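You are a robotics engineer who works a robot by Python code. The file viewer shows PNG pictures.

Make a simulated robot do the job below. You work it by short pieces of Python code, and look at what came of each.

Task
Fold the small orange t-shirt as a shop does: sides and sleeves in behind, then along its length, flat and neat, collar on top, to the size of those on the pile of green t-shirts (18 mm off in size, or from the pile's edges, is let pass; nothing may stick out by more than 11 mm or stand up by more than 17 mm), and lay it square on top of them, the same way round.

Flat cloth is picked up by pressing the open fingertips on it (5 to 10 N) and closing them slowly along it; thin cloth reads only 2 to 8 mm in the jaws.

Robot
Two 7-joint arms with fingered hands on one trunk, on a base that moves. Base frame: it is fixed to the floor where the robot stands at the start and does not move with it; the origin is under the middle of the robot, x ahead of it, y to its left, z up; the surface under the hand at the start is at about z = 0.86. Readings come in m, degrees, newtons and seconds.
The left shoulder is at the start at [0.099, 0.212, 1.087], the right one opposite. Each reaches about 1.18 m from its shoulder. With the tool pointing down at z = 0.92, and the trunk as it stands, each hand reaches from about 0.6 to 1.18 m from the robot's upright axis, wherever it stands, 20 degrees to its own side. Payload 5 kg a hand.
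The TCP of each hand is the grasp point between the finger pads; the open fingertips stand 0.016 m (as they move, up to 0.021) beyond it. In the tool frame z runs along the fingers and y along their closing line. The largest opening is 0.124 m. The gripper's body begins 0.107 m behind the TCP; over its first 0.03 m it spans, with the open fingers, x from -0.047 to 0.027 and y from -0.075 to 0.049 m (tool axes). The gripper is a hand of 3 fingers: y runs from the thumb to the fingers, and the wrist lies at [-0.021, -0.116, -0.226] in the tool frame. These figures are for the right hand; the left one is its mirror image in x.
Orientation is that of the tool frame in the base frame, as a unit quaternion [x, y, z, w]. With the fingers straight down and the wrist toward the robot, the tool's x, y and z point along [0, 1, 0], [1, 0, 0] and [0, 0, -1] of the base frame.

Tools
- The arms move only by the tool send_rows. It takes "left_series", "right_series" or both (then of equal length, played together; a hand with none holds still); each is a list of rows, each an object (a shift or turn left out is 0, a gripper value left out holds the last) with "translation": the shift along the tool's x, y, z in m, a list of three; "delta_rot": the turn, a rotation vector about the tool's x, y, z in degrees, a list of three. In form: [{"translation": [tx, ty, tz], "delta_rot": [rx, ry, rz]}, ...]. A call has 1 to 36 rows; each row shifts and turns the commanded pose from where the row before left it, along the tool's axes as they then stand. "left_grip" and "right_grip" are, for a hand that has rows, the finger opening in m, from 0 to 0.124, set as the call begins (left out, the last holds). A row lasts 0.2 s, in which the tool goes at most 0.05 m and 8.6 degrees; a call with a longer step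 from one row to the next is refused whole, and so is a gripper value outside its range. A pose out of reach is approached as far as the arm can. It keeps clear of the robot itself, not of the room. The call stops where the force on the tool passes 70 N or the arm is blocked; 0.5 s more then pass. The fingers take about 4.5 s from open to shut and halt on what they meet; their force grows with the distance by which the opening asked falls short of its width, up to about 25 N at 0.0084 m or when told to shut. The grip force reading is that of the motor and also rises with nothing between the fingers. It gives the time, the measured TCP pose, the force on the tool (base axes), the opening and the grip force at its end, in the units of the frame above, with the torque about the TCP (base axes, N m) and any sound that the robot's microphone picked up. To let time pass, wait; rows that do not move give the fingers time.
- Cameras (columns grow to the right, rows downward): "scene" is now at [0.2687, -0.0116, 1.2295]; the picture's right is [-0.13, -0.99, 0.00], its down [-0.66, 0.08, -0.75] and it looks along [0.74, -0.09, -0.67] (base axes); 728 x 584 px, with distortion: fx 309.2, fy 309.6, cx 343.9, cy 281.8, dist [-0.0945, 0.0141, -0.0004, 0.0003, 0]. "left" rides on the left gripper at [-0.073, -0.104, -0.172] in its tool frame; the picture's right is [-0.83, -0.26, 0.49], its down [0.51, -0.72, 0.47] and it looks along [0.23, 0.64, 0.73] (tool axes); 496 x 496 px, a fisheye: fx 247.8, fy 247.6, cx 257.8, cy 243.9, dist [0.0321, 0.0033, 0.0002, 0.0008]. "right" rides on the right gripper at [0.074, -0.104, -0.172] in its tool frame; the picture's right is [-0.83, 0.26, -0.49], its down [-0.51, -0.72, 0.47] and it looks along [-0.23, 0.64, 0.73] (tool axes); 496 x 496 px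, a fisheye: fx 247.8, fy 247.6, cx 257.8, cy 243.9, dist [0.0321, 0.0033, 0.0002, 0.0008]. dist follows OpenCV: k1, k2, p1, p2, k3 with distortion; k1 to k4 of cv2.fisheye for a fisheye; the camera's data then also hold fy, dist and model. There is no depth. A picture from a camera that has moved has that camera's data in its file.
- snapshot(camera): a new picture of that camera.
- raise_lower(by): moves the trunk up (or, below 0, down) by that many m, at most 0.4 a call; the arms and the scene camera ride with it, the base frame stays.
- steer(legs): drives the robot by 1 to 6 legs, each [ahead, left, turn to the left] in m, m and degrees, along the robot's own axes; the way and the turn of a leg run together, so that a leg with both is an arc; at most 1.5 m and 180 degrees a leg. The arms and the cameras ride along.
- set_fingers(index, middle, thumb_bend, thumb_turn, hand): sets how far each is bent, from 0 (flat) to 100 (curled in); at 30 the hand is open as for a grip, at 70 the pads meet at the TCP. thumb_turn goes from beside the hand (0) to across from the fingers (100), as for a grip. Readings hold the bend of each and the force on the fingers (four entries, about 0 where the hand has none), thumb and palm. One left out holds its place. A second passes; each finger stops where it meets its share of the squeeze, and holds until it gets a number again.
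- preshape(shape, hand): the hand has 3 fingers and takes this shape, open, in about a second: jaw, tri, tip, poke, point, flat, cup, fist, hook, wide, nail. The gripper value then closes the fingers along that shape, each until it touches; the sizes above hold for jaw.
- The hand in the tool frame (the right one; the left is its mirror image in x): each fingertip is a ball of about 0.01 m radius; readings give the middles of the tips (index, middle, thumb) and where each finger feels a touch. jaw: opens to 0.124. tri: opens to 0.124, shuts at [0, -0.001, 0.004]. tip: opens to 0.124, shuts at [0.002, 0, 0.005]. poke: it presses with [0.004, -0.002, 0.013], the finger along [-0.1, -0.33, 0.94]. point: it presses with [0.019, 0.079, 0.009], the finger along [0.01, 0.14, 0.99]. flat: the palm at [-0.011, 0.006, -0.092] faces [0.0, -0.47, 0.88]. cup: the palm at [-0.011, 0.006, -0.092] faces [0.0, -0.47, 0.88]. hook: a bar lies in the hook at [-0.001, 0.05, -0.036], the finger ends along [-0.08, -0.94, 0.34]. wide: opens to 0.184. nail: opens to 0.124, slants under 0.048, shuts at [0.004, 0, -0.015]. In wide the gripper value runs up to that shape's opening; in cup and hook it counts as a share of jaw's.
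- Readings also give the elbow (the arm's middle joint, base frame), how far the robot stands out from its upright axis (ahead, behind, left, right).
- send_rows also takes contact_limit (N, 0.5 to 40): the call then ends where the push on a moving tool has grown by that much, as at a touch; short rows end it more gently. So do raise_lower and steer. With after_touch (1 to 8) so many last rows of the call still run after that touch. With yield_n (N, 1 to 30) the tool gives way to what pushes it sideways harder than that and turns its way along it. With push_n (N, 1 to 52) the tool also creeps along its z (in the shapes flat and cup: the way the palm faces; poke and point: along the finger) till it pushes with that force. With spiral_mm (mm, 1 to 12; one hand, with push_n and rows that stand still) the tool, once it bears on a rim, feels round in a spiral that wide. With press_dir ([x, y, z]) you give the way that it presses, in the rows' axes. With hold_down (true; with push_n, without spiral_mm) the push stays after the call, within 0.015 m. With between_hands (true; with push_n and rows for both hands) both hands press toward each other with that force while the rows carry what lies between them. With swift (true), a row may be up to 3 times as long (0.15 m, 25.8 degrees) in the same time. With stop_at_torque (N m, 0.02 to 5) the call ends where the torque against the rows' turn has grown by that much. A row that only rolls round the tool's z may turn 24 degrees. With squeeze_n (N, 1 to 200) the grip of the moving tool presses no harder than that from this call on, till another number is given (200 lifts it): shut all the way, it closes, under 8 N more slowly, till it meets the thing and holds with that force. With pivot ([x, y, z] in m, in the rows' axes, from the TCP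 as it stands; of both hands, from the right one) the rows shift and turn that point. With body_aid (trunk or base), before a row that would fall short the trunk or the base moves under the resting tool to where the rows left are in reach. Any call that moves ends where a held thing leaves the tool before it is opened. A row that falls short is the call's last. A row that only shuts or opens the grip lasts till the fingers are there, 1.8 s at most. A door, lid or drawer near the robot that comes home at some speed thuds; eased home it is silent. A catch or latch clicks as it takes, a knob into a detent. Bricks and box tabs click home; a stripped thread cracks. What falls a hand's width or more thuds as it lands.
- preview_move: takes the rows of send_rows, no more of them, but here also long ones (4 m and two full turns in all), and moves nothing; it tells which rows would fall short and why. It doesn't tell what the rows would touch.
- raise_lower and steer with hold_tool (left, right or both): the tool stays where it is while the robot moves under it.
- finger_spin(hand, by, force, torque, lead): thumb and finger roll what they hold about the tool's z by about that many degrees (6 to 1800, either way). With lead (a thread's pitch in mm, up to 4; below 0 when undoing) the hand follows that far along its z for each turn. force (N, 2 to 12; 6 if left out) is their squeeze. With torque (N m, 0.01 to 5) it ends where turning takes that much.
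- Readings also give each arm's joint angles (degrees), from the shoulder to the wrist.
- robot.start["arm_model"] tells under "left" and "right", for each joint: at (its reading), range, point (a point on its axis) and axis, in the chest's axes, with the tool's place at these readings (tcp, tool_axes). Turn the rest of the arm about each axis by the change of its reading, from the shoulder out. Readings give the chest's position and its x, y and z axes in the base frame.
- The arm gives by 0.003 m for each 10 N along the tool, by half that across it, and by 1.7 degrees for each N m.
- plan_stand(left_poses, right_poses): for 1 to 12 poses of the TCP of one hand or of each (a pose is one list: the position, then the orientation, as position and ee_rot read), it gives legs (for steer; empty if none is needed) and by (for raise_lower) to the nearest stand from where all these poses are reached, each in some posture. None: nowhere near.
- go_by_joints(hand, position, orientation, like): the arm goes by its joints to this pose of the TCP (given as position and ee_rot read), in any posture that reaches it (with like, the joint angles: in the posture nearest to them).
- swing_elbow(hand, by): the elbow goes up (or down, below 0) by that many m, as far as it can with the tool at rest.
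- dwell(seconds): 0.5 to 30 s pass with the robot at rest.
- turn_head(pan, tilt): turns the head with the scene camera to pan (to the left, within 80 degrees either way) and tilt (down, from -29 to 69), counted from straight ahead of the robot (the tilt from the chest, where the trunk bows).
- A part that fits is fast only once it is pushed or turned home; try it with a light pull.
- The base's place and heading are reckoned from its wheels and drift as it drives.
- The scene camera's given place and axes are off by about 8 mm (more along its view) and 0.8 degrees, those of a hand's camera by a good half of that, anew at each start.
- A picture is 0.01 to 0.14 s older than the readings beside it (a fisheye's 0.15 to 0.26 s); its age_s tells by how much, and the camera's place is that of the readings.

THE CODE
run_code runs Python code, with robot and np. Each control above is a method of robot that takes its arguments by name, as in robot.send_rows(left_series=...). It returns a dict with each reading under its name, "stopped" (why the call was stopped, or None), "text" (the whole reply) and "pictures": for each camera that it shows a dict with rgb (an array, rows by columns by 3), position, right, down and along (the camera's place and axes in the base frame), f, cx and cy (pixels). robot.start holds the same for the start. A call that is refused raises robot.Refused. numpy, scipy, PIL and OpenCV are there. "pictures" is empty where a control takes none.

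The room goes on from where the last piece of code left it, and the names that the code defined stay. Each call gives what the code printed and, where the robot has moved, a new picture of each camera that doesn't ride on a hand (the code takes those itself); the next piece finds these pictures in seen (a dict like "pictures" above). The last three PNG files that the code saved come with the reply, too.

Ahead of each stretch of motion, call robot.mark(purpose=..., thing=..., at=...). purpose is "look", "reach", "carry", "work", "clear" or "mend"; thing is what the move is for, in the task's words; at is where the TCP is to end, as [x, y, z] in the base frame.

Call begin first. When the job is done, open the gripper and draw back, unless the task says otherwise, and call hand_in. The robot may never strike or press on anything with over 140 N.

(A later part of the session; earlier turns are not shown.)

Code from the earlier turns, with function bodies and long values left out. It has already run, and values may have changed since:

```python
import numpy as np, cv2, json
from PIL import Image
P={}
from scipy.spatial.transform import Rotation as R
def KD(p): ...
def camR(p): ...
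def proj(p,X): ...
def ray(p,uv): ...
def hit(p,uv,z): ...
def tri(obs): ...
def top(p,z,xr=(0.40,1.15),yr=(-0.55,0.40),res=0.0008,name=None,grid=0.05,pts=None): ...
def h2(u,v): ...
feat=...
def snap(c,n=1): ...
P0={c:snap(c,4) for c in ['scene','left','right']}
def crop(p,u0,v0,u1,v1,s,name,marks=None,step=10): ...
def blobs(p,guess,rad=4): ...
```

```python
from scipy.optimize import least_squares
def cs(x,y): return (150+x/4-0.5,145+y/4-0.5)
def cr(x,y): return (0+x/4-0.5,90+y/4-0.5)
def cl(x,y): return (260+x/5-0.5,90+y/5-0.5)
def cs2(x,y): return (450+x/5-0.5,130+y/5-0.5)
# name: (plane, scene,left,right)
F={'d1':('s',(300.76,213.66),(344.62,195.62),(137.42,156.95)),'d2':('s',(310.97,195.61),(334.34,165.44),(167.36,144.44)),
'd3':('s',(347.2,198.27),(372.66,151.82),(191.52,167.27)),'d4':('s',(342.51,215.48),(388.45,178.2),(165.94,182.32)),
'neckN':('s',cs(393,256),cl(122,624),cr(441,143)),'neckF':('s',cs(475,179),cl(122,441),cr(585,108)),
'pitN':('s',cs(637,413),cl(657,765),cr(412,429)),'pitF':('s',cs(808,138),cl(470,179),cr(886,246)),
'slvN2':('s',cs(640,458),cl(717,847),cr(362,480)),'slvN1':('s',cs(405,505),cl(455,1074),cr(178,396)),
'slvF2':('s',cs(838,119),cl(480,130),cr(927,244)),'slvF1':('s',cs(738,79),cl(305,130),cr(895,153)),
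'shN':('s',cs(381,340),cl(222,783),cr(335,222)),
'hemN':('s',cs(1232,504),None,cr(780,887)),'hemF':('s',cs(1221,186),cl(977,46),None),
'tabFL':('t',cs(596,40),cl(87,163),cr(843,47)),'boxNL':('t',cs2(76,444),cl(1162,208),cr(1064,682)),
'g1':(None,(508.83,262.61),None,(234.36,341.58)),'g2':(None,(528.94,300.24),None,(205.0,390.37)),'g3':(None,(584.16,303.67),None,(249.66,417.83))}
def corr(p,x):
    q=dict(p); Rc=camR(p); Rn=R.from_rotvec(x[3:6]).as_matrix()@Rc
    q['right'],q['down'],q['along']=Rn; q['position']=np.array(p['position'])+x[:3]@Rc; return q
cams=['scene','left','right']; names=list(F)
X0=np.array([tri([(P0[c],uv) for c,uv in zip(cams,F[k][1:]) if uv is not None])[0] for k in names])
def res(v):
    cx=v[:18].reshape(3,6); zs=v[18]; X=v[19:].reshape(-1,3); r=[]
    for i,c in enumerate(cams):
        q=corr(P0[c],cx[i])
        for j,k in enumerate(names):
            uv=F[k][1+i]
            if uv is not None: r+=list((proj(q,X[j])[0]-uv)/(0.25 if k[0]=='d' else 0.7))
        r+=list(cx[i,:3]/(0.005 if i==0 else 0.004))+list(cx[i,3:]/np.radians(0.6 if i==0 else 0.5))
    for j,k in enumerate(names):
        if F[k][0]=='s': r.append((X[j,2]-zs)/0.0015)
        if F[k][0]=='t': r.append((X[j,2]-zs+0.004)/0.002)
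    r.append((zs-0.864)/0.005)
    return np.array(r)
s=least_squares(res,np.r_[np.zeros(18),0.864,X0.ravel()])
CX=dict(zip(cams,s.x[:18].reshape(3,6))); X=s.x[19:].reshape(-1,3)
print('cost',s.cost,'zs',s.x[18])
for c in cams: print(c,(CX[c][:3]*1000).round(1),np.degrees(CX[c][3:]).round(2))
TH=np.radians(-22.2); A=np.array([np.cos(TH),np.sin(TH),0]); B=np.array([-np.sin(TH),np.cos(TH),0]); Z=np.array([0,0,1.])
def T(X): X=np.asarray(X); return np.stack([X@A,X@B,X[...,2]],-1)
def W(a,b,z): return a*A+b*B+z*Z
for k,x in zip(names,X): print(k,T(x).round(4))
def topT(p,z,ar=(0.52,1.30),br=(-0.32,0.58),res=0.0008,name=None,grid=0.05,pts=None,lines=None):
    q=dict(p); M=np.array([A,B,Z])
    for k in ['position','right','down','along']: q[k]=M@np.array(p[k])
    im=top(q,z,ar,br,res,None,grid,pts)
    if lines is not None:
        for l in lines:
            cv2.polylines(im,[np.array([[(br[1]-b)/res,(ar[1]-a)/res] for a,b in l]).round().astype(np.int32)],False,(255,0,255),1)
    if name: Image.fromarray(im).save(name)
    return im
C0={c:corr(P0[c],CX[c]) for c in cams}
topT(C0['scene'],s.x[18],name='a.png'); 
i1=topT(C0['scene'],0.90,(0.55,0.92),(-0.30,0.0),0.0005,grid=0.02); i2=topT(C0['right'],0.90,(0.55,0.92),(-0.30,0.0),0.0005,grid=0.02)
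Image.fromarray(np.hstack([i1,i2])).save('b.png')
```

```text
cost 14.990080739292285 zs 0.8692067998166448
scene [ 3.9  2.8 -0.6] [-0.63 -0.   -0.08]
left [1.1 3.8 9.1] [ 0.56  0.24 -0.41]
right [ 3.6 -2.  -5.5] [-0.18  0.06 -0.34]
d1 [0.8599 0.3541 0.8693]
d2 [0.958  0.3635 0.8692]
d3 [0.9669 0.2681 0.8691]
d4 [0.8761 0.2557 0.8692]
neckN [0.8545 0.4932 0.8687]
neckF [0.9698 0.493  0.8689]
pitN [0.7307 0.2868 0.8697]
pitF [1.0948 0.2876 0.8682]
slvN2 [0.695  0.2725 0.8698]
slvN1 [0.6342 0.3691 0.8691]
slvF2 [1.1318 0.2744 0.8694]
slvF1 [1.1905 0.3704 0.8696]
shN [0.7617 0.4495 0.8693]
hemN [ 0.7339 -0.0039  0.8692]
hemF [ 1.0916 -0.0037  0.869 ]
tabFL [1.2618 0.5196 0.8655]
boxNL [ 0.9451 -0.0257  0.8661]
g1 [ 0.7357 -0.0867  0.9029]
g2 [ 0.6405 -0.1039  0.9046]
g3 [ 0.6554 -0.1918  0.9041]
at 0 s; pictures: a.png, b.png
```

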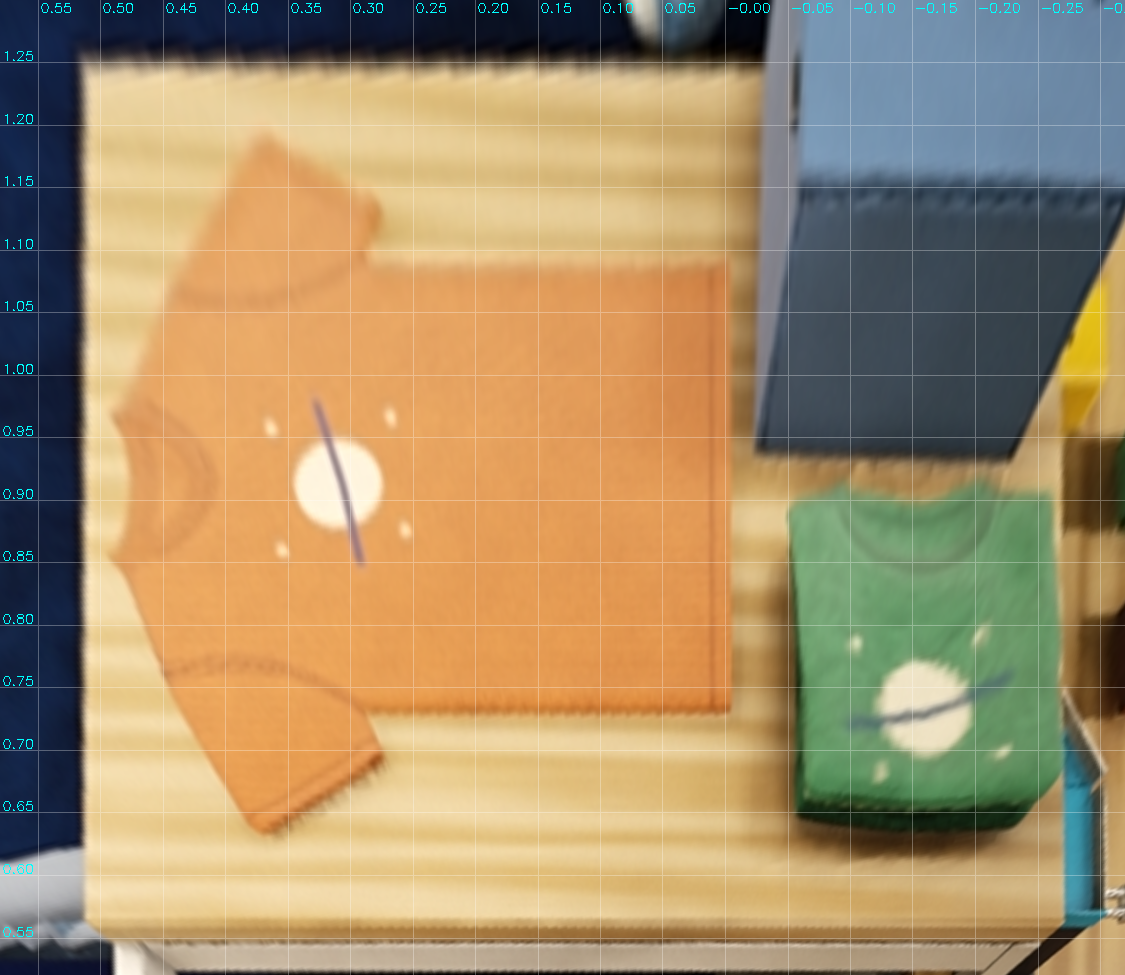

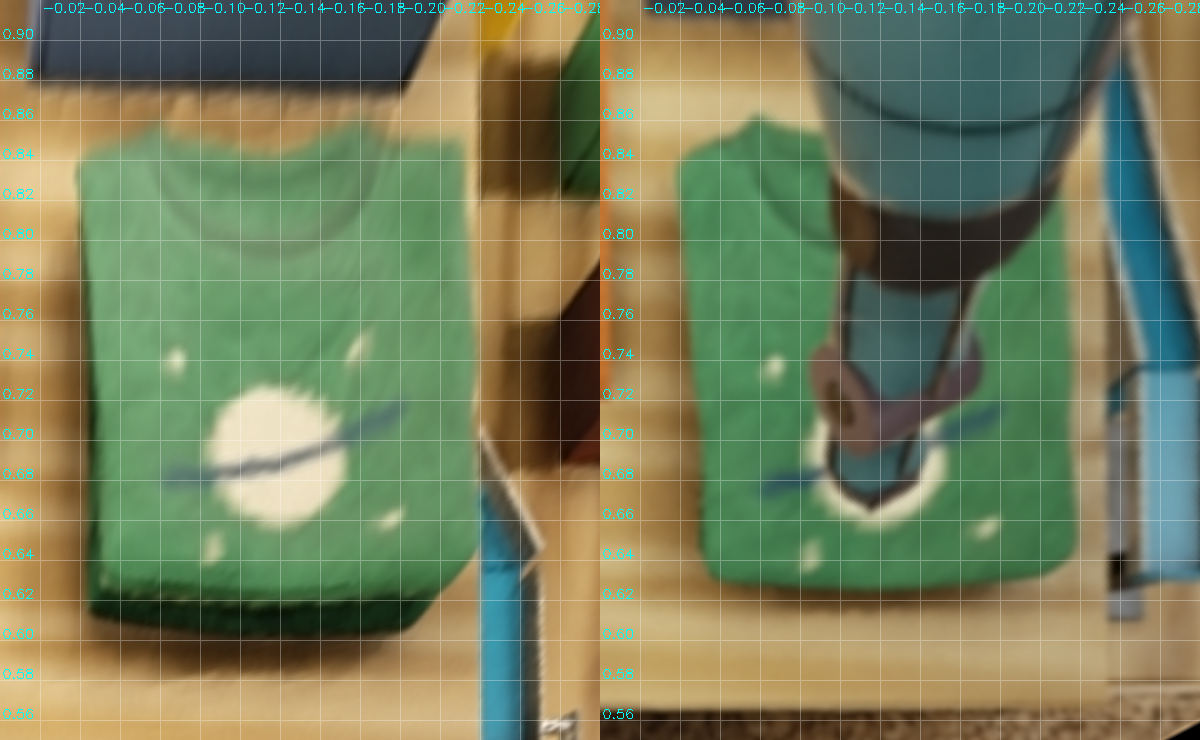

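```python
from scipy.spatial.transform import Slerp
from scipy.interpolate import PchipInterpolator
R0=R.from_matrix(np.array([B,A,-Z]).T)
def ori(yaw=0,pitch=0,roll=0):
    # yaw about up; pitch>0: fingers point toward +tool y (away); roll>0: fingers point toward +tool x
    return R.from_rotvec(Z*np.radians(yaw))*R0*R.from_rotvec([-np.radians(pitch),0,0])*R.from_rotvec([0,np.radians(roll),0])
print(T(ori(0,20).apply([0,0,1])),T(ori(0,0,20).apply([0,0,1])))
last=dict(robot.start)
def cur(h): return np.array(last[h+'_position']),R.from_quat(last[h+'_ee_rot'])
def rows_from(h,poses,start=None):
    p,r=start or cur(h); rows=[]
    for q,s_ in poses:
        rows.append({'translation':[float(v) for v in r.inv().apply(q-p)],'delta_rot':[float(v) for v in np.degrees((r.inv()*s_).as_rotvec())]}); p,r=q,s_
    return rows
def path(h,wps,n,ease=True,start=None,ts=None):
    p,r=start or cur(h); Ps=np.array([p]+[w[0] for w in wps]); Rs=R.concatenate([r]+[w[1] for w in wps])
    if ts is None:
        d=np.linalg.norm(np.diff(Ps,axis=0),axis=1)+0.2*np.array([(Rs[i].inv()*Rs[i+1]).magnitude() for i in range(len(wps))])+1e-6
        t=np.r_[0,np.cumsum(d)]/d.sum()
    else: t=np.r_[0,ts]
    u=np.arange(1,n+1)/n
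    if ease: u=0.5*u+0.5*(3*u**2-2*u**3)
    u=np.clip(u,0,t[-1])
    f=PchipInterpolator(t,Ps@np.array([A,B,Z]).T) ; sl=Slerp(t,Rs)
    return [(W(*f(x)),sl(x)) for x in u]
def show(r):
    print('t',r['time'],'stopped',r['stopped'])
    for h in ['left','right']:
        rr=R.from_quat(r[h+'_ee_rot'])
        print(h,'T',T(np.array(r[h+'_position'])).round(4),'z',T(rr.apply([0,0,1])).round(2),'y',T(rr.apply([0,1,0])).round(2),'F',T(np.array(r[h+'_contact_force'])).round(1),'gap',r[h+'_finger_gap'],'gf',r[h+'_grip_force'],'ff',r[h+'_finger forces'])
def send(L=None,Rr=None,**kw):
    global last
    if L is not None: kw['left_series']=rows_from('left',L)
    if Rr is not None: kw['right_series']=rows_from('right',Rr)
    r=robot.send_rows(**kw); last=r; show(r); return r
def prev(L=None,Rr=None):
    kw={}
    if L is not None: kw['left_series']=rows_from('left',L)
    if Rr is not None: kw['right_series']=rows_from('right',Rr)
    r=robot.preview_move(**kw); print(r['text']); return r
zt=0.882
L=[(W(0.8145,0.435,zt),ori()),(W(0.99,0.435,zt+0.2),ori()),(W(0.8145,0.435,zt),ori(0,20)),(W(0.9,0.435,zt+0.06),ori()),(W(1.01,0.435,zt),ori()),(W(0.83,0.435,zt+0.2),ori()),(W(1.01,0.435,zt),ori(0,-20))]
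Rr=[(p+B*(0.03-0.435),r) for p,r in L]
prev(L,Rr)
L2=[(W(0.84,0.25,zt+0.1),ori(60,0,-12)),(W(0.84,0.25,zt),ori(90,0,-12)),(W(0.84,0.25,zt+0.3),ori(90,0,-12)),(W(0.87,-0.06,zt+0.3),ori(0,0,-12)),(W(0.63,-0.07,zt+0.04),ori(0,20,-12))]
R2=[(W(0.99,0.15,zt+0.1),ori(60,0,12)),(W(0.99,0.25,zt),ori(90,0,12)),(W(0.99,0.25,zt+0.3),ori(90,0,12)),(W(0.87,-0.21,zt+0.3),ori(0,0,12)),(W(0.63,-0.22,zt+0.04),ori(0,20,12))]
prev(L2,R2)
```

```text
[ 3.42020143e-01 -1.59020646e-17 -9.39692621e-01] [ 1.07339532e-17  3.42020143e-01 -9.39692621e-01]
left hand would fall short: row 7 (row 7: the arm is stretched; short by 0.077 m and 5.0 degrees; no clear posture reaches the last pose from here; it does with the base 0.2 m ahead and 0.0 to the left; with body_aid the robot looks for a place from which the rows are in reach)
left fingertips at the last pose, as now bent (base frame): [[1.157, -0.012, 0.854], [1.166, 0.011, 0.853], [1.036, 0.047, 0.904]]
right fingertips at the last pose, as now bent (base frame): [[1.01, -0.37, 0.854], [1.001, -0.393, 0.853], [0.883, -0.328, 0.905]]
right hand would fall short: row 1, 2, 3, 4, 5 (row 1: joint 7 at its end (1 is at the shoulder); short by 0.095 m and 10.0 degrees; the last pose is in reach with the trunk moved by 0.2 m; with body_aid the robot looks for a place from which the rows are in reach)
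left fingertips at the last pose, as now bent (base frame): [[0.615, -0.337, 0.944], [0.627, -0.316, 0.938], [0.494, -0.278, 0.895]]
right fingertips at the last pose, as now bent (base frame): [[0.566, -0.458, 0.944], [0.56, -0.482, 0.939], [0.438, -0.416, 0.896]]
at 0 s; pictures: scene
```

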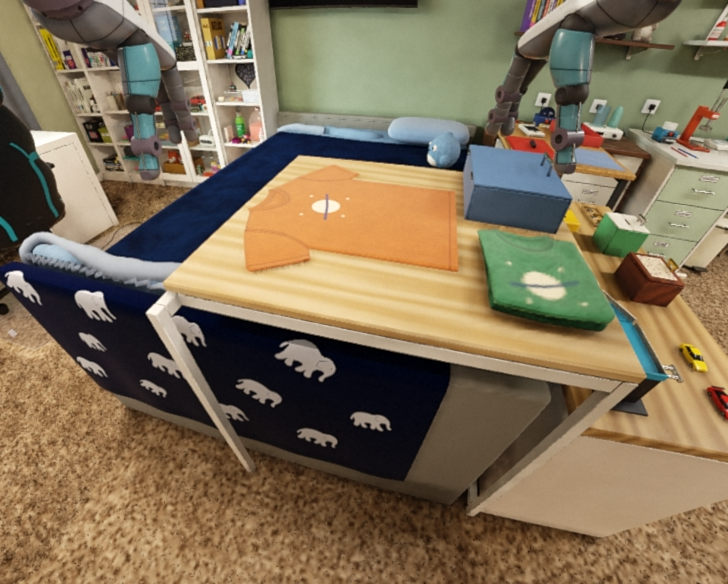

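```python
AM=robot.start['arm_model']
def fk(h,q,chest=None,full=False):
    m=AM[h]; Rm=np.eye(3); t=np.zeros(3); pts=[]
    for i in range(7):
        p=np.array(m['point'][i]); ax=np.array(m['axis'][i]); ax=ax/np.linalg.norm(ax)
        pts.append(Rm@p+t)
        Ri=R.from_rotvec(ax*np.radians(q[i]-m['at'][i])).as_matrix()
        t=Rm@(p-Ri@p)+t; Rm=Rm@Ri
    pos=Rm@np.array(m['tcp'])+t; Rt=Rm@np.array(m['tool_axes']).T
    cp,ca=chest or (np.array(last['chest position']),np.array(last['chest axes']).T)
    if full: return cp+ca@pos,R.from_matrix(ca@Rt),np.array([cp+ca@p for p in pts])
    return cp+ca@pos,R.from_matrix(ca@Rt)
for h in ['left','right']:
    p,r=fk(h,last[h+'_joint angles']); print(p,r.as_quat())
def ik(h,p,r,q0,chest=None,w=0.00002):
    lo,hi=np.array(AM[h]['range']).T; q0=np.clip(q0,lo+1,hi-1)
    def f(q):
        pp,rr=fk(h,q,chest); m=np.maximum(0,15-np.minimum(q-lo,hi-q))
        return np.r_[pp-p,0.3*(rr*r.inv()).as_rotvec(),w*(q-q0),0.0001*m]
    s=least_squares(f,q0,bounds=(lo,hi)); return s.x,np.linalg.norm(s.fun[:6])
def track(h,wps,q0,chest=None,n=4):
    q=np.array(q0,float); p,r=fk(h,q,chest)
    for w in wps:
        sl=Slerp([0,1],R.concatenate([r,w[1]]))
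        for u in np.arange(1,n+1)/n: q,e=ik(h,p+(w[0]-p)*u,sl(u),q,chest)
        p,r=w; print(h,T(p).round(2),q.round(0),round(e,4),'elbow',T(fk(h,q,chest,True)[2][3]).round(2))
    return q
qL=np.array(last['left_joint angles']); qR=np.array(last['right_joint angles'])
qR2,e=ik('right',*cur('right'),qR*[1,1,1,1,1,-1,1]+[0,0,0,0,180,0,180]); print(qR2,e)
track('left',L[:6]+L2,qL); print(); track('right',Rr[:6]+R2,qR); print(); track('right',Rr[:6]+R2,qR2)
```

```text
[0.69658823 0.15834036 1.10423151] [7.09458293e-01 7.04735545e-01 1.87275018e-04 4.08754715e-03]
[ 0.62840143 -0.29050334  1.1120147 ] [ 0.70644255  0.70776693 -0.00139563 -0.00171806]
[131.61145091  67.54224685 -60.00356213 124.26242717  80.89057972
 -96.93584944  52.91839672] 7.631470792878903e-09
left [0.81 0.44 0.88] [118.  36. -75.  86.  65. -67.  29.] 0.0 elbow [0.29 0.62 1.04]
left [0.99 0.44 1.08] [137.   2. -69.  21.  76. -70.  -4.] 0.0 elbow [0.45 0.39 1.19]
left [0.81 0.44 0.88] [108.  42. -69.  98.  46. -52.  39.] 0.0 elbow [0.23 0.65 0.98]
left [0.9  0.43 0.94] [121.  24. -70.  67.  67. -70.  19.] 0.0 elbow [0.37 0.56 1.06]
left [1.01 0.44 0.88] [123.   4. -69.  28.  70. -59.  -1.] 0.0 elbow [0.45 0.42 1.07]
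left [0.83 0.43 1.08] [129.  29. -66.  76.  72. -81.  22.] 0.0 elbow [0.33 0.59 1.12]
left [0.84 0.25 0.98] [ 128.   14.  -80.   86.   52. -101.  106.] 0.0 elbow [0.42 0.49 1.11]
left [0.84 0.25 0.88] [ 136.    6. -104.   77.   70. -101.  140.] 0.0 elbow [0.44 0.43 1.16]
left [0.84 0.25 1.18] [ 160.    1. -107.   61.   90. -105.  122.] 0.0 elbow [0.39 0.36 1.35]
left [ 0.87 -0.06  1.18] [149.  -8. -82.  59.  86. -73.  53.] 0.0 elbow [0.45 0.3  1.27]
left [ 0.63 -0.07  0.92] [135.   7. -97. 124.  35. -79. 107.] 0.0 elbow [0.44 0.44 1.15]

right [0.81 0.03 0.88] [ 115.   58.  -74.  115. -128.   90. -104.] 0.0 elbow [ 0.58 -0.41  1.04]
right [0.99 0.03 1.08] [ 131.   45.  -70.   79. -121.   91. -130.] 0.0 elbow [ 0.62 -0.31  1.13]
right [0.81 0.03 0.88] [ 117.   61.  -84.  125. -152.   88.  -93.] 0.0 elbow [ 0.57 -0.43  1.05]
right [0.9  0.03 0.94] [ 124.   54.  -77.  101. -123.   87. -113.] 0.0 elbow [ 0.6  -0.38  1.08]
right [1.01 0.03 0.88] [ 121.   48.  -79.   82. -125.   76. -122.] 0.0 elbow [ 0.62 -0.33  1.06]
right [0.83 0.03 1.08] [ 134.   54.  -73.  106. -115.  100. -113.] 0.0 elbow [ 0.59 -0.38  1.14]
right [0.99 0.15 0.98] [ 125.   42.  -74.   74.  -90.   66. -172.] 0.0743 elbow [ 0.63 -0.29  1.09]
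right [0.99 0.25 0.88] [ 135.   36. -103.   81.  -90.   42. -172.] 0.193 elbow [ 0.64 -0.24  1.14]
right [0.99 0.25 1.18] [ 131.   30.  -59.   68.  -90.   81. -172.] 0.2057 elbow [ 0.65 -0.19  1.14]
right [ 0.87 -0.21  1.18] [ 131.   73.  -56.   96. -103.   94. -136.] 0.0 elbow [ 0.5  -0.51  1.12]
right [ 0.63 -0.22  0.92] [ 144.  116. -101.  144. -127.   55. -119.] 0.0402 elbow [ 0.19 -0.63  1.03]

right [0.81 0.03 0.88] [115.  58. -74. 115.  52. -90.  76.] 0.0 elbow [ 0.58 -0.41  1.04]
right [0.99 0.03 1.08] [131.  45. -70.  79.  59. -91.  50.] 0.0 elbow [ 0.62 -0.31  1.13]
right [0.81 0.03 0.88] [112.  60. -78. 125.  27. -89.  85.] 0.0 elbow [ 0.56 -0.43  1.03]
right [0.9  0.03 0.94] [120.  54. -72. 101.  55. -89.  65.] 0.0 elbow [ 0.6  -0.38  1.06]
right [1.01 0.03 0.88] [117.  47. -73.  82.  52. -78.  56.] 0.0 elbow [ 0.62 -0.33  1.04]
right [0.83 0.03 1.08] [ 133.   54.  -71.  106.   65. -101.   67.] 0.0 elbow [ 0.59 -0.38  1.13]
right [0.99 0.15 0.98] [121.  34. -61.  56.  93. -77. -15.] 0.0 elbow [ 0.65 -0.23  1.07]
right [0.99 0.25 0.88] [125.   8. -60.   9.  98. -87. -63.] 0.0079 elbow [ 0.63 -0.01  1.09]
right [0.99 0.25 1.18] [143.   8. -57.   9.  96. -97. -53.] 0.0474 elbow [ 0.6  -0.02  1.24]
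right [ 0.87 -0.21  1.18] [ 156.   30.  -75.    2.   75. -104.   -5.] 0.1935 elbow [ 0.59 -0.22  1.31]
right [ 0.63 -0.22  0.92] [ 127.   49.  -51.    2.   93. -104.  -37.] 0.4788 elbow [ 0.61 -0.35  1.12]
at 0 s; pictures: none, as the robot has not moved
```

```python
ch0=(np.array(last['chest position']),np.array(last['chest axes']).T)
for sh,dz in [(0.05,0),(0.10,0),(0.10,0.1)]:
    ch=(ch0[0]+Z*dz,ch0[1]); print('shift',sh,'dz',dz)
    L2=[(W(1.01-sh,0.435,zt),ori(0,-15)),(W(0.84-sh,0.3,zt+0.1),ori(60,0,-10)),(W(0.84-sh,0.25,zt),ori(90,0,-12)),(W(0.84-sh,0.15,zt+0.28),ori(60,0,-12)),(W(0.87,-0.06,zt+0.28),ori(0,0,-12)),(W(0.65,-0.07,zt+0.04),ori(0,0,-12))]
    R2=[(W(1.01-sh,0.03,zt),ori(0,-15)),(W(0.99-sh,0.15,zt+0.1),ori(60,0,10)),(W(0.99-sh,0.25,zt),ori(90,0,12)),(W(0.97-sh,0.075,zt+0.28),ori(60,0,12)),(W(0.87,-0.21,zt+0.28),ori(0,0,12)),(W(0.65,-0.22,zt+0.04),ori(0,0,12))]
    track('left',L2,qL,ch); track('right',R2,qR2,ch)
print(T(ori(90,0,12).apply([0,0,1])),T(ori(90,0,12).apply([1,0,0])))
```

```text
shift 0.05 dz 0
left [0.96 0.44 0.88] [127.  -3. -71.  12.  75. -73.  -8.] 0.0005 elbow [0.47 0.36 1.11]
left [0.79 0.3  0.98] [ 131.   22.  -82.   94.   56. -102.  107.] 0.0 elbow [0.38 0.54 1.13]
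left [0.79 0.25 0.88] [ 140.   10. -106.   87.   74. -101.  146.] 0.0 elbow [0.43 0.45 1.19]
left [0.79 0.15 1.16] [ 155.    8.  -92.   83.   80. -100.  112.] 0.0 elbow [0.39 0.42 1.32]
left [ 0.87 -0.06  1.16] [147.  -7. -81.  61.  84. -72.  54.] 0.0 elbow [0.45 0.31 1.26]
left [ 0.65 -0.07  0.92] [136.   7. -92. 112.  62. -72.  94.] 0.0 elbow [0.44 0.43 1.17]
right [0.96 0.03 0.88] [119.  46. -73.  79.  65. -87.  53.] 0.0 elbow [ 0.62 -0.32  1.05]
right [0.94 0.15 0.98] [118.  40. -60.  71.  90. -76.  -7.] 0.0 elbow [ 0.64 -0.27  1.05]
right [0.94 0.25 0.88] [117.  20. -60.  42.  99. -84. -46.] 0.0 elbow [ 0.65 -0.11  1.03]
right [0.92 0.07 1.16] [130.  41. -56.  66.  96. -90.  -6.] 0.0 elbow [ 0.63 -0.29  1.13]
right [ 0.87 -0.21  1.16] [129.  74. -56.  97.  77. -92.  45.] 0.0 elbow [ 0.49 -0.52  1.11]
right [ 0.65 -0.22  0.92] [117. 107. -74. 139.  71. -64.  65.] 0.0 elbow [ 0.25 -0.63  1.11]
shift 0.1 dz 0
left [0.91 0.43 0.88] [123.  14. -74.  46.  74. -77.   9.] 0.0 elbow [0.42 0.49 1.07]
left [0.74 0.3  0.98] [ 134.   27.  -86.  103.   60. -102.  112.] 0.0 elbow [0.35 0.57 1.15]
left [0.74 0.25 0.88] [ 143.   13. -109.   96.   76. -100.  152.] 0.0 elbow [0.41 0.47 1.21]
left [0.74 0.15 1.16] [ 157.   11.  -91.   91.   82. -101.  117.] 0.0 elbow [0.37 0.44 1.33]
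left [ 0.87 -0.06  1.16] [147.  -7. -82.  61.  84. -72.  54.] 0.0 elbow [0.45 0.31 1.26]
left [ 0.65 -0.07  0.92] [137.   7. -93. 112.  62. -72.  94.] 0.0 elbow [0.44 0.43 1.17]
right [0.91 0.03 0.88] [118.  50. -73.  89.  66. -89.  59.] 0.0 elbow [ 0.61 -0.35  1.05]
right [0.89 0.15 0.98] [117.  44. -61.  82.  90. -75.   0.] 0.0 elbow [ 0.63 -0.31  1.05]
right [0.89 0.25 0.88] [114.  27. -61.  58. 100. -81. -36.] 0.0 elbow [ 0.65 -0.17  1.01]
right [0.87 0.07 1.16] [129.  46. -56.  77.  98. -89.   1.] 0.0 elbow [ 0.62 -0.32  1.13]
right [ 0.87 -0.21  1.16] [129.  74. -57.  97.  77. -92.  45.] 0.0 elbow [ 0.49 -0.52  1.12]
right [ 0.65 -0.22  0.92] [117. 107. -74. 139.  71. -64.  65.] 0.0 elbow [ 0.25 -0.63  1.11]
shift 0.1 dz 0.1
left [0.91 0.43 0.88] [117.  14. -76.  46.  72. -70.   9.] 0.0 elbow [0.41 0.49 1.12]
left [0.74 0.3  0.98] [ 122.   27.  -84.  105.   50. -102.  113.] 0.0 elbow [0.35 0.57 1.16]
left [0.74 0.25 0.88] [ 132.   13. -108.   95.   67. -101.  154.] 0.0 elbow [0.42 0.48 1.22]
left [0.74 0.15 1.16] [150.  12. -94.  98.  76. -99. 124.] 0.0 elbow [0.39 0.46 1.38]
left [ 0.87 -0.06  1.16] [141.  -5. -86.  69.  79. -67.  60.] 0.0 elbow [0.46 0.34 1.31]
left [ 0.65 -0.07  0.92] [129.   6. -99. 112.  51. -69.  98.] 0.0 elbow [0.45 0.43 1.21]
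right [0.91 0.03 0.88] [112.  50. -76.  89.  62. -82.  61.] 0.0 elbow [ 0.6  -0.35  1.11]
right [0.89 0.15 0.98] [111.  45. -64.  84.  89. -67.  -1.] 0.0 elbow [ 0.62 -0.32  1.11]
right [0.89 0.25 0.88] [108.  27. -64.  57. 100. -75. -41.] 0.0 elbow [ 0.64 -0.17  1.07]
right [0.87 0.07 1.16] [121.  50. -58.  84.  97. -81.   0.] 0.0 elbow [ 0.61 -0.36  1.18]
right [ 0.87 -0.21  1.16] [119.  80. -58. 104.  76. -81.  48.] 0.0 elbow [ 0.45 -0.55  1.19]
right [ 0.65 -0.22  0.92] [106. 106. -81. 139.  54. -52.  74.] 0.0 elbow [ 0.26 -0.63  1.23]
[-2.07911691e-01  6.95355339e-17 -9.78147601e-01] [-9.78147601e-01  3.39237268e-16  2.07911691e-01]
at 0 s; pictures: none, as the robot has not moved
```

```python
aN=0.8145; bL=0.435; bR=0.03
robot.mark(purpose='reach',thing='orange t-shirt, near side fold line',at=W(aN,bL,0.882).tolist())
L=path('left',[(W(aN-0.02,bL,0.985),ori()),(W(aN,bL,0.915),ori())],12)
Rr=path('right',[(W(aN-0.015,bR-0.003,0.985),ori()),(W(aN,bR,0.915),ori())],12)
r=send(L,Rr,left_grip=0.05,right_grip=0.05)
print(r['left_fingertips'],r['right_fingertips'],r['chest position'],r['left_joint angles'],r['right_joint angles'])
P1={c:snap(c,3) for c in cams}
for c in ['left','right']: Image.fromarray(P1[c]['rgb']).resize((992,992),Image.LANCZOS).save(c+'.png')
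```

```text
t 3.0 stopped None
left T [0.8147 0.4346 0.9151] z [-0. -0. -1.] y [ 1.  0. -0.] F [-0.4 -0.2  0.3] gap 0.0493 gf 0.2 ff [0.1, 0.0, 0.0, 0.0, 0.1, 0.1]
right T [0.8141 0.0297 0.9147] z [-0.01  0.   -1.  ] y [ 1.   -0.   -0.01] F [-0.2  0.1 -0.1] gap 0.049 gf 0.1 ff [0.0, 0.0, 0.0, 0.1, 0.0, 0.0]
[[-0.0087, 0.034, 0.0054], [0.0152, 0.0346, 0.0054], [-0.0005, -0.0355, 0.0041]] [[0.0087, 0.0347, 0.005], [-0.0145, 0.0353, 0.0047], [-0.0001, -0.0357, 0.0043]] [0.0828, -0.0001, 1.099] [119.4, 35.2, -73.0, 85.5, 66.6, -69.4, 27.8] [118.0, 57.8, -73.1, 114.9, -125.7, 92.0, -105.4]
at 3 s; pictures: scene, left.png, right.png
```

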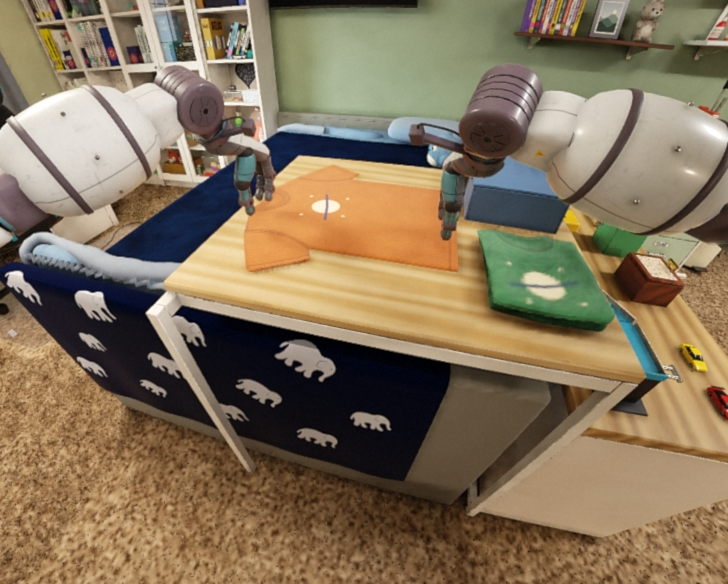

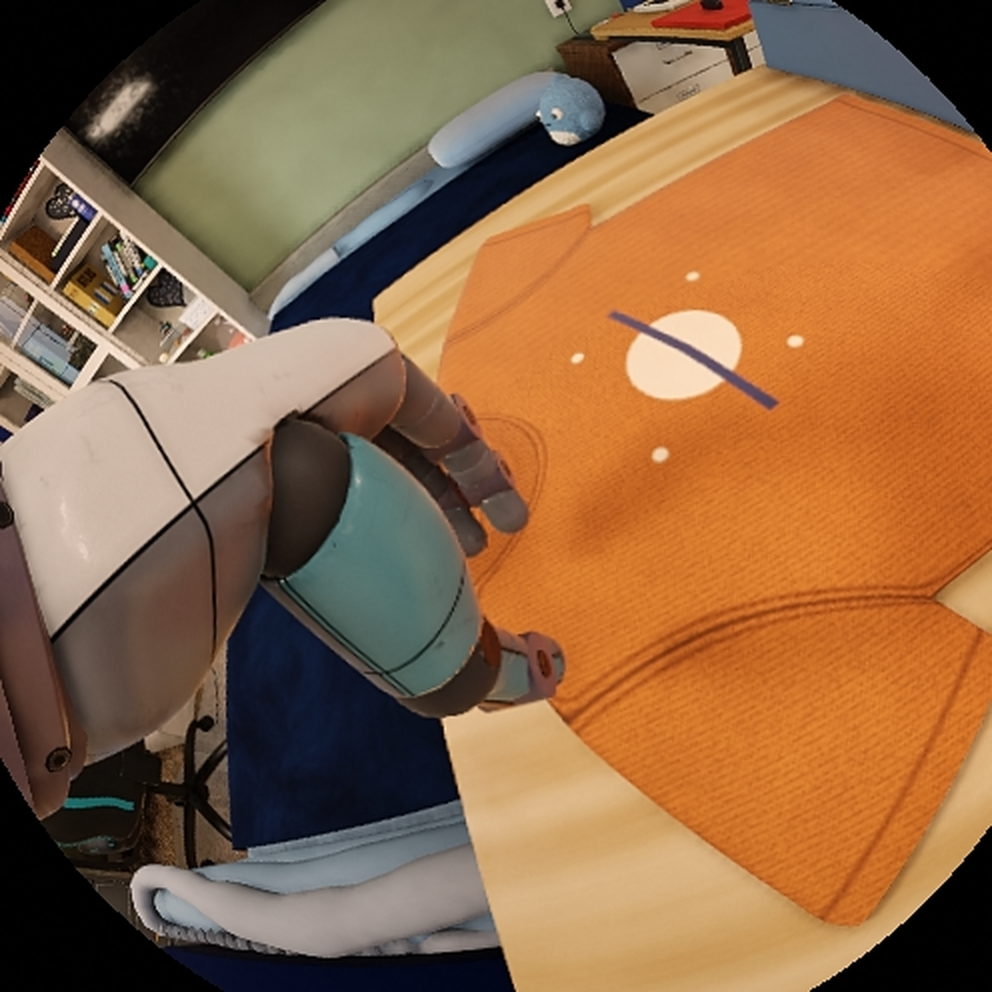

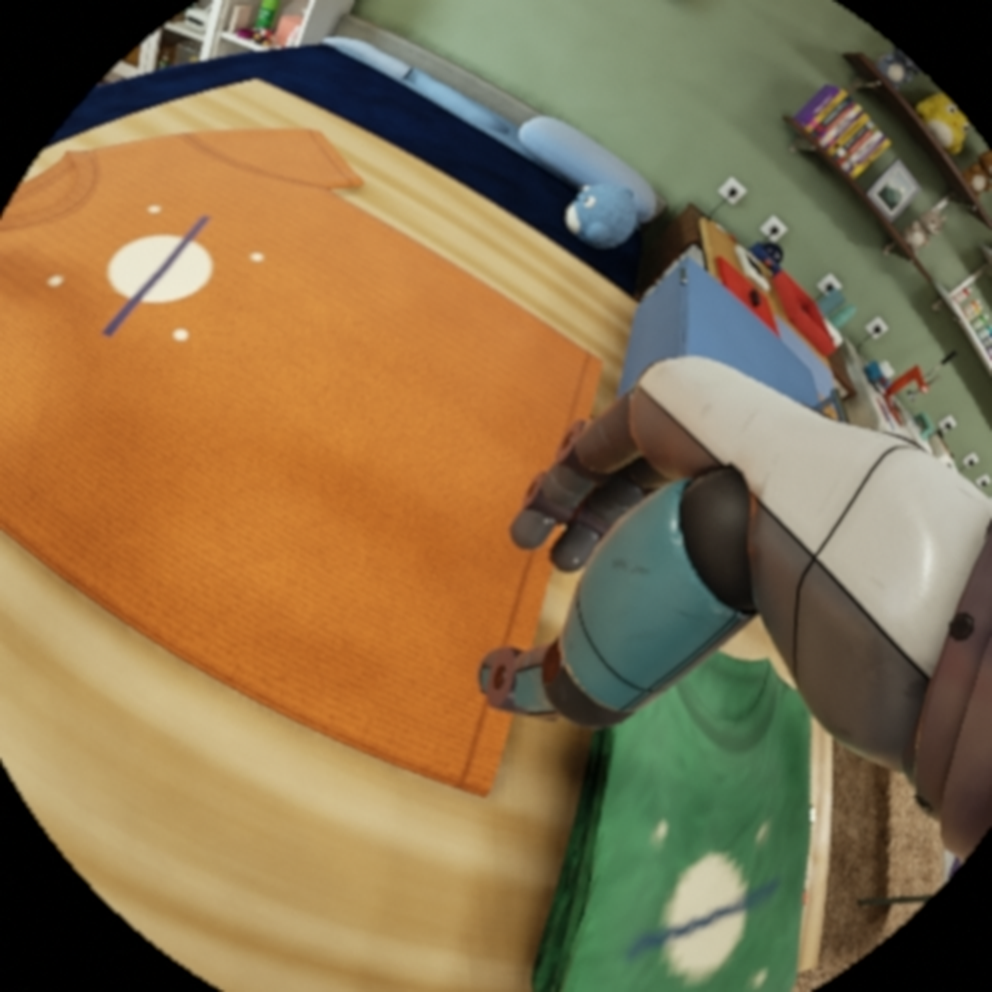

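```python
OBS=[] # (viewname, pointname, uv, sigma)
VIEWS={'s0':('scene',P0['scene']),'l0':('left',P0['left']),'r0':('right',P0['right']),'l1':('left',P1['left']),'r1':('right',P1['right'])}
PL={k:F[k][0] for k in F}
for k in F:
    for v,uv in zip(['s0','l0','r0'],F[k][1:]):
        if uv is not None: OBS.append((v,k,uv,0.25 if k[0]=='d' else 0.8))
for k,uv in zip(['d1','d2','d3','d4'],blobs(P1['left'],[h2(660,455),h2(577,358),h2(692,276),h2(795,341)],7)): OBS.append(('l1',k,uv,0.25))
for k,uv in zip(['d1','d2','d3','d4'],blobs(P1['right'],[h2(55,281),h2(154,209),h2(257,257),h2(181,335)],7)): OBS.append(('r1',k,uv,0.25))
for k,uv in zip(['g1'],blobs(P1['right'],[h2(661,829)],7)): OBS.append(('r1',k,uv,0.8))
for k,uv in {'pitN':(936,599),'pitF':(593,227),'slvF2':(589,204),'slvF1':(486,239),'hemF':(842,95),'tabFL':(373,300),'shN':(568,722)}.items(): OBS.append(('l1',k,h2(*uv),1.0))
for k,uv in {'hemN':(488,797),'hemF':(601,359),'pitF':(336,191),'slvF2':(364,184),'slvF1':(317,129),'tabFL':(258,79),'neckF':(68,152)}.items(): OBS.append(('r1',k,h2(*uv),1.0))
def BA(zprior=(0.864,0.005)):
    global CX,XP,VX
    vn=list(VIEWS); pn=sorted({o[1] for o in OBS})
    X0=np.array([tri([(VIEWS[o[0]][1],o[2]) for o in OBS if o[1]==k])[0] for k in pn])
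    byv={v:[o for o in OBS if o[0]==v] for v in vn}
    def res(v):
        cx=v[:18].reshape(3,6); zs=v[18]; vx=v[19:19+6*len(vn)].reshape(-1,6); X=v[19+6*len(vn):].reshape(-1,3); r=[]
        for i in range(3): r+=[cx[i,:3]/(0.005 if i==0 else 0.003),cx[i,3:]/np.radians(0.6 if i==0 else 0.4)]
        for i,w in enumerate(vn):
            c,p=VIEWS[w]; q=corr(p,cx[cams.index(c)]+vx[i]); o=byv[w]
            r.append(((proj(q,X[[pn.index(a[1]) for a in o]])-np.array([a[2] for a in o]))/np.array([a[3] for a in o])[:,None]).ravel())
            r+=[vx[i,:3]/(0.0005 if c=='scene' else 0.0015),vx[i,3:]/np.radians(0.05 if c=='scene' else 0.15)]
        for j,k in enumerate(pn):
            if PL.get(k)=='s': r.append([(X[j,2]-zs)/0.001])
            if PL.get(k)=='t': r.append([(X[j,2]-zs+0.003)/0.002])
        r.append([(zs-zprior[0])/zprior[1]])
        return np.concatenate(r)
    s=least_squares(res,np.r_[np.zeros(18),0.864,np.zeros(6*len(vn)),X0.ravel()],loss='soft_l1')
    CX=dict(zip(cams,s.x[:18].reshape(3,6))); VX=dict(zip(vn,s.x[19:19+6*len(vn)].reshape(-1,6))); XP=dict(zip(pn,s.x[19+6*len(vn):].reshape(-1,3)))
    print('cost',s.cost,'n',len(s.fun),'zs',s.x[18])
    for c in cams: print(c,(CX[c][:3]*1000).round(1),np.degrees(CX[c][3:]).round(2))
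    for c in vn: print(c,(VX[c][:3]*1000).round(1),np.degrees(VX[c][3:]).round(2))
    for k in pn: print(k,T(XP[k]).round(4))
BA()
def cc(p,c): return corr(p,CX[c])
def tips(h,r=None):
    r=r or last; p=np.array(r[h+'_position']); q=R.from_quat(r[h+'_ee_rot']); return p+q.apply(np.array(r[h+'_fingertips']))
ims=[]
for h in ['left','right']:
    uv=proj(cc(P1[h],h),tips(h)); u0=int(uv[:,0].mean())-60; ims.append(crop(P1[h],u0,230,u0+120,380,5,None,uv))
Image.fromarray(np.hstack(ims)).save('a.png')
crop(P1['scene'],220,150,490,280,4,'b.png',proj(cc(P1['scene'],'scene'),np.r_[tips('left'),tips('right')]))
```

```text
cost 20.85042081326056 n 222 zs 0.8677593330471478
scene [3.5 4.1 0.9] [-0.72 -0.11 -0.02]
left [ 1.3  5.6 11.3] [ 0.34  0.02 -0.22]
right [ 2.8 -3.7 -4.5] [-0.07 -0.14 -0.14]
s0 [0. 0. 0.] [-0. -0. -0.]
l0 [0.1 0.  1.5] [0.   0.05 0.03]
r0 [ 0.2  0.3 -0.8] [ 0.   -0.02 -0.04]
l1 [ 0.2  0.7 -0.3] [ 0.03 -0.05 -0.06]
r1 [ 0.3 -1.   0.1] [-0.01  0.    0.02]
boxNL [ 0.9476 -0.0265  0.8652]
d1 [0.8614 0.3538 0.8679]
d2 [0.9596 0.363  0.868 ]
d3 [0.9693 0.2679 0.8676]
d4 [0.8784 0.2557 0.8674]
g1 [ 0.7379 -0.0875  0.9006]
g2 [ 0.6419 -0.1048  0.903 ]
g3 [ 0.657  -0.1932  0.9026]
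hemF [ 1.096  -0.0035  0.8676]
hemN [ 0.7351 -0.0049  0.8679]
neckF [0.9715 0.492  0.8674]
neckN [0.8554 0.4922 0.8676]
pitF [1.0986 0.2869 0.8669]
pitN [0.7317 0.2869 0.868 ]
shN [0.7614 0.4474 0.8681]
slvF1 [1.1938 0.3709 0.8682]
slvF2 [1.1352 0.274  0.868 ]
slvN1 [0.6355 0.3688 0.8676]
slvN2 [0.6967 0.2725 0.868 ]
tabFL [1.263  0.5185 0.8645]
at 3 s; pictures: a.png, b.png
```

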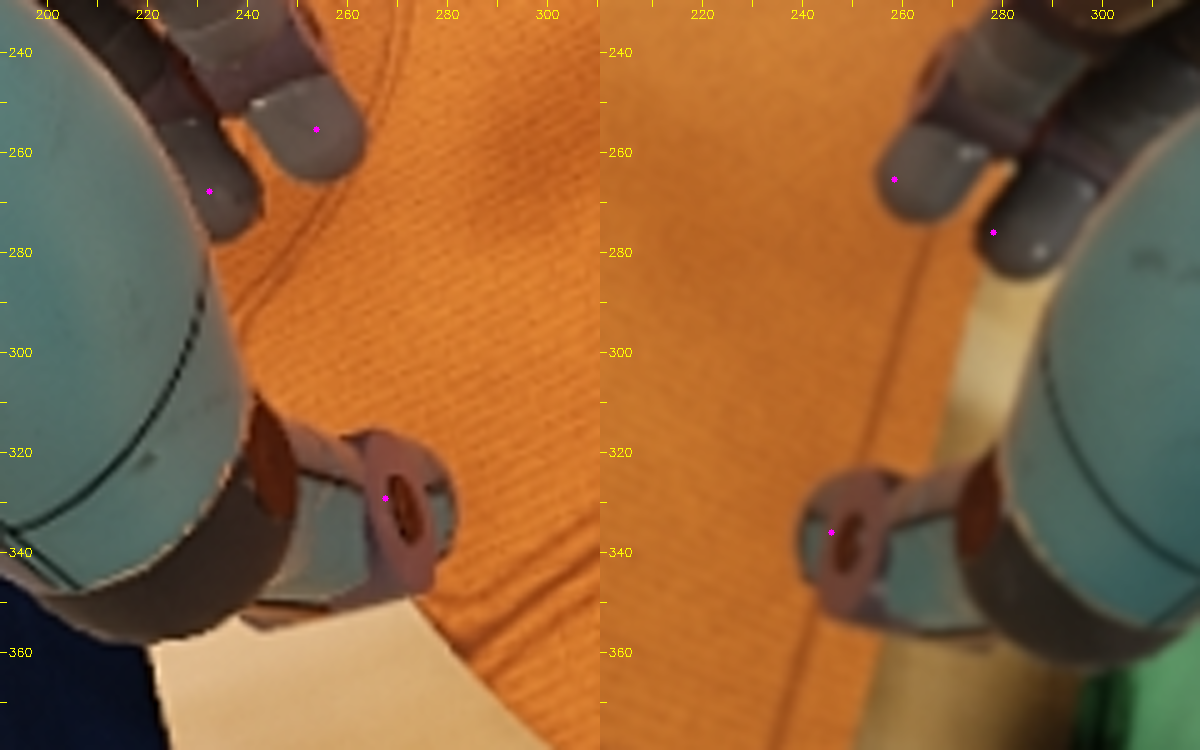

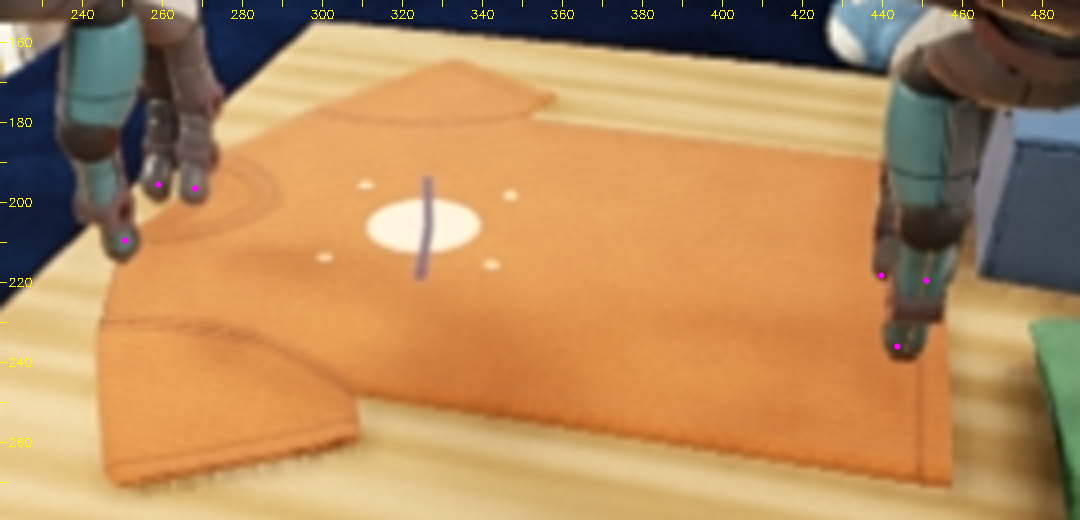

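```python
aN=0.8165; bR=0.033
robot.mark(purpose='reach',thing='orange t-shirt, near side fold line',at=W(aN,bL,0.881).tolist())
r=send(path('left',[(W(aN,bL,0.888),ori())],4),path('right',[(W(aN,bR,0.888),ori())],4))
def still(n): return [{'translation':[0,0,0],'delta_rot':[0,0,0]}]*n
def raw(**kw):
    global last
    r=robot.send_rows(**kw); last=r; show(r); return r
r=raw(left_series=still(6),right_series=still(6),push_n=7)
print(r['text'])
```

```text
t 4.1 stopped None
left T [0.8167 0.4358 0.8881] z [-0. -0. -1.] y [ 1.  0. -0.] F [ 0.1 -0.2  0.6] gap 0.0493 gf 0.0 ff [0.0, 0.0, 0.0, 0.1, 0.1, 0.1]
right T [0.8165 0.0341 0.8883] z [ 0. -0. -1.] y [ 1. -0.  0.] F [-0.   0.1 -0.1] gap 0.0493 gf 0.1 ff [0.0, 0.0, 0.0, 0.0, 0.1, 0.1]
t 5.9 stopped None
left T [0.8161 0.4352 0.8811] z [ 0.01 -0.   -1.  ] y [1.   0.   0.01] F [1.1 0.3 6.1] gap 0.0499 gf 0.0 ff [0.0, 0.0, 0.1, 0.0, 0.0, 0.0]
right T [0.8166 0.0336 0.8747] z [ 0. -0. -1.] y [ 1. -0.  0.] F [0.  0.  6.3] gap 0.0496 gf 0.0 ff [0.0, 0.0, 0.0, 0.0, 0.0, 0.0]
time: 5.9
left_position: [0.9201, 0.0946, 0.8811]
left_ee_rot: [0.83, 0.558, 0.002, 0.004]
left_contact_force: [1.1, -0.1, 6.1]
left_mean force: [0.62, -0.22, 3.79]
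left_wrist_torque: [0.03, -0.09, 0.06]
left_finger_gap: 0.0499
left_grip_force: 0.0
left_shape: jaw
left_bend: [54.0, 54.0, 54.0, 100.0]
left_finger forces: [0.0, 0.0, 0.1, 0.0, 0.0, 0.0]
left_fingertips: [[-0.0089, 0.0343, 0.0055], [0.0163, 0.0345, 0.0054], [-0.0006, -0.0356, 0.0043]]
left_joint angles: [116.6, 35.4, -73.2, 85.7, 64.3, -67.0, 28.3]
left_elbow: [0.5049, 0.4609, 1.0289]
right_position: [0.7688, -0.2774, 0.8747]
right_ee_rot: [0.83, 0.557, 0.0, 0.002]
right_contact_force: [0.0, 0.0, 6.3]
right_mean force: [-0.03, 0.02, 1.97]
right_wrist_torque: [0.02, 0.11, -0.01]
right_finger_gap: 0.0496
right_grip_force: 0.0
right_shape: jaw
right_bend: [54.0, 54.0, 54.0, 100.0]
right_finger forces: [0.0, 0.0, 0.0, 0.0, 0.0, 0.0]
right_fingertips: [[0.0087, 0.0347, 0.005], [-0.0145, 0.0353, 0.0047], [0.0, -0.0365, 0.003]]
right_joint angles: [114.8, 57.5, -74.6, 114.9, -129.4, 89.5, -103.9]
right_elbow: [0.381, -0.597, 1.041]
left joints allow a turn about the tool's z of: [110.0, -150.0]
right joints allow a turn about the tool's z of: [290.0, -50.0]
trunk travel left (down, up): [-0.275, 0.288]
robot x, y, heading: [-0.0033, -0.0008, -0.0]
stands out: [1.0, 0.3, 0.55, 0.68]
chest position: [0.0817, 0.0002, 1.099]
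chest axes: [[0.8085, -0.0001, -0.5886], [0.0, 1.0, -0.0001], [0.5886, 0.0001, 0.8085]]
head pan, tilt: [-7.3, 41.8]
at 6 s; pictures: scene
```

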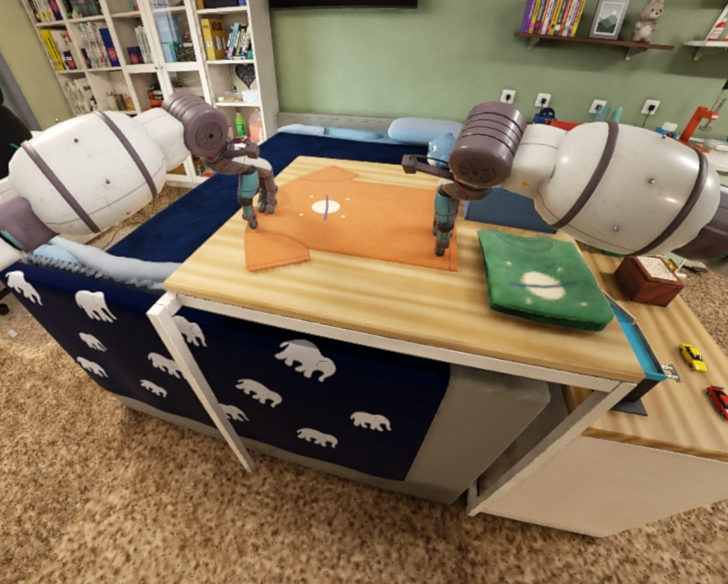

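```python
robot.mark(purpose='work',thing='orange t-shirt, pinch the near fold line',at=W(aN,bL,0.881).tolist())
r=raw(left_series=still(12),right_series=still(12),push_n=7,left_grip=0.0,right_grip=0.0)
print(r['left_fingertips'],r['right_fingertips'])
def hands(n=2,u0=130,v0=170,w=260,s=3,name='a.png'):
    Q={c:snap(c,n) for c in ['left','right']}
    Image.fromarray(np.hstack([crop(Q[c],u0,v0,u0+w,v0+w,s,None) for c in Q])).save(name); return Q
Q=hands()
```

```text
t 11.0 stopped None
left T [0.8159 0.4351 0.8822] z [ 0. -0. -1.] y [1. 0. 0.] F [ 0.3 -0.6  5.8] gap 0.0 gf 25.6 ff [0.0, 0.0, 0.1, 0.0, 0.1, 0.1]
right T [0.8155 0.0336 0.8748] z [ 0.01 -0.   -1.  ] y [1.   0.   0.01] F [-1.4  1.3  8.1] gap 0.0 gf 24.9 ff [0.0, 0.0, 0.0, 0.0, 0.0, 0.0]
[[-0.01, 0.0044, 0.0055], [0.0154, 0.0052, 0.0055], [-0.0014, -0.0142, 0.0053]] [[0.01, -0.001, 0.0042], [-0.0152, 0.0027, 0.0046], [-0.0007, -0.0137, 0.0041]]
at 11 s; pictures: scene, a.png
```

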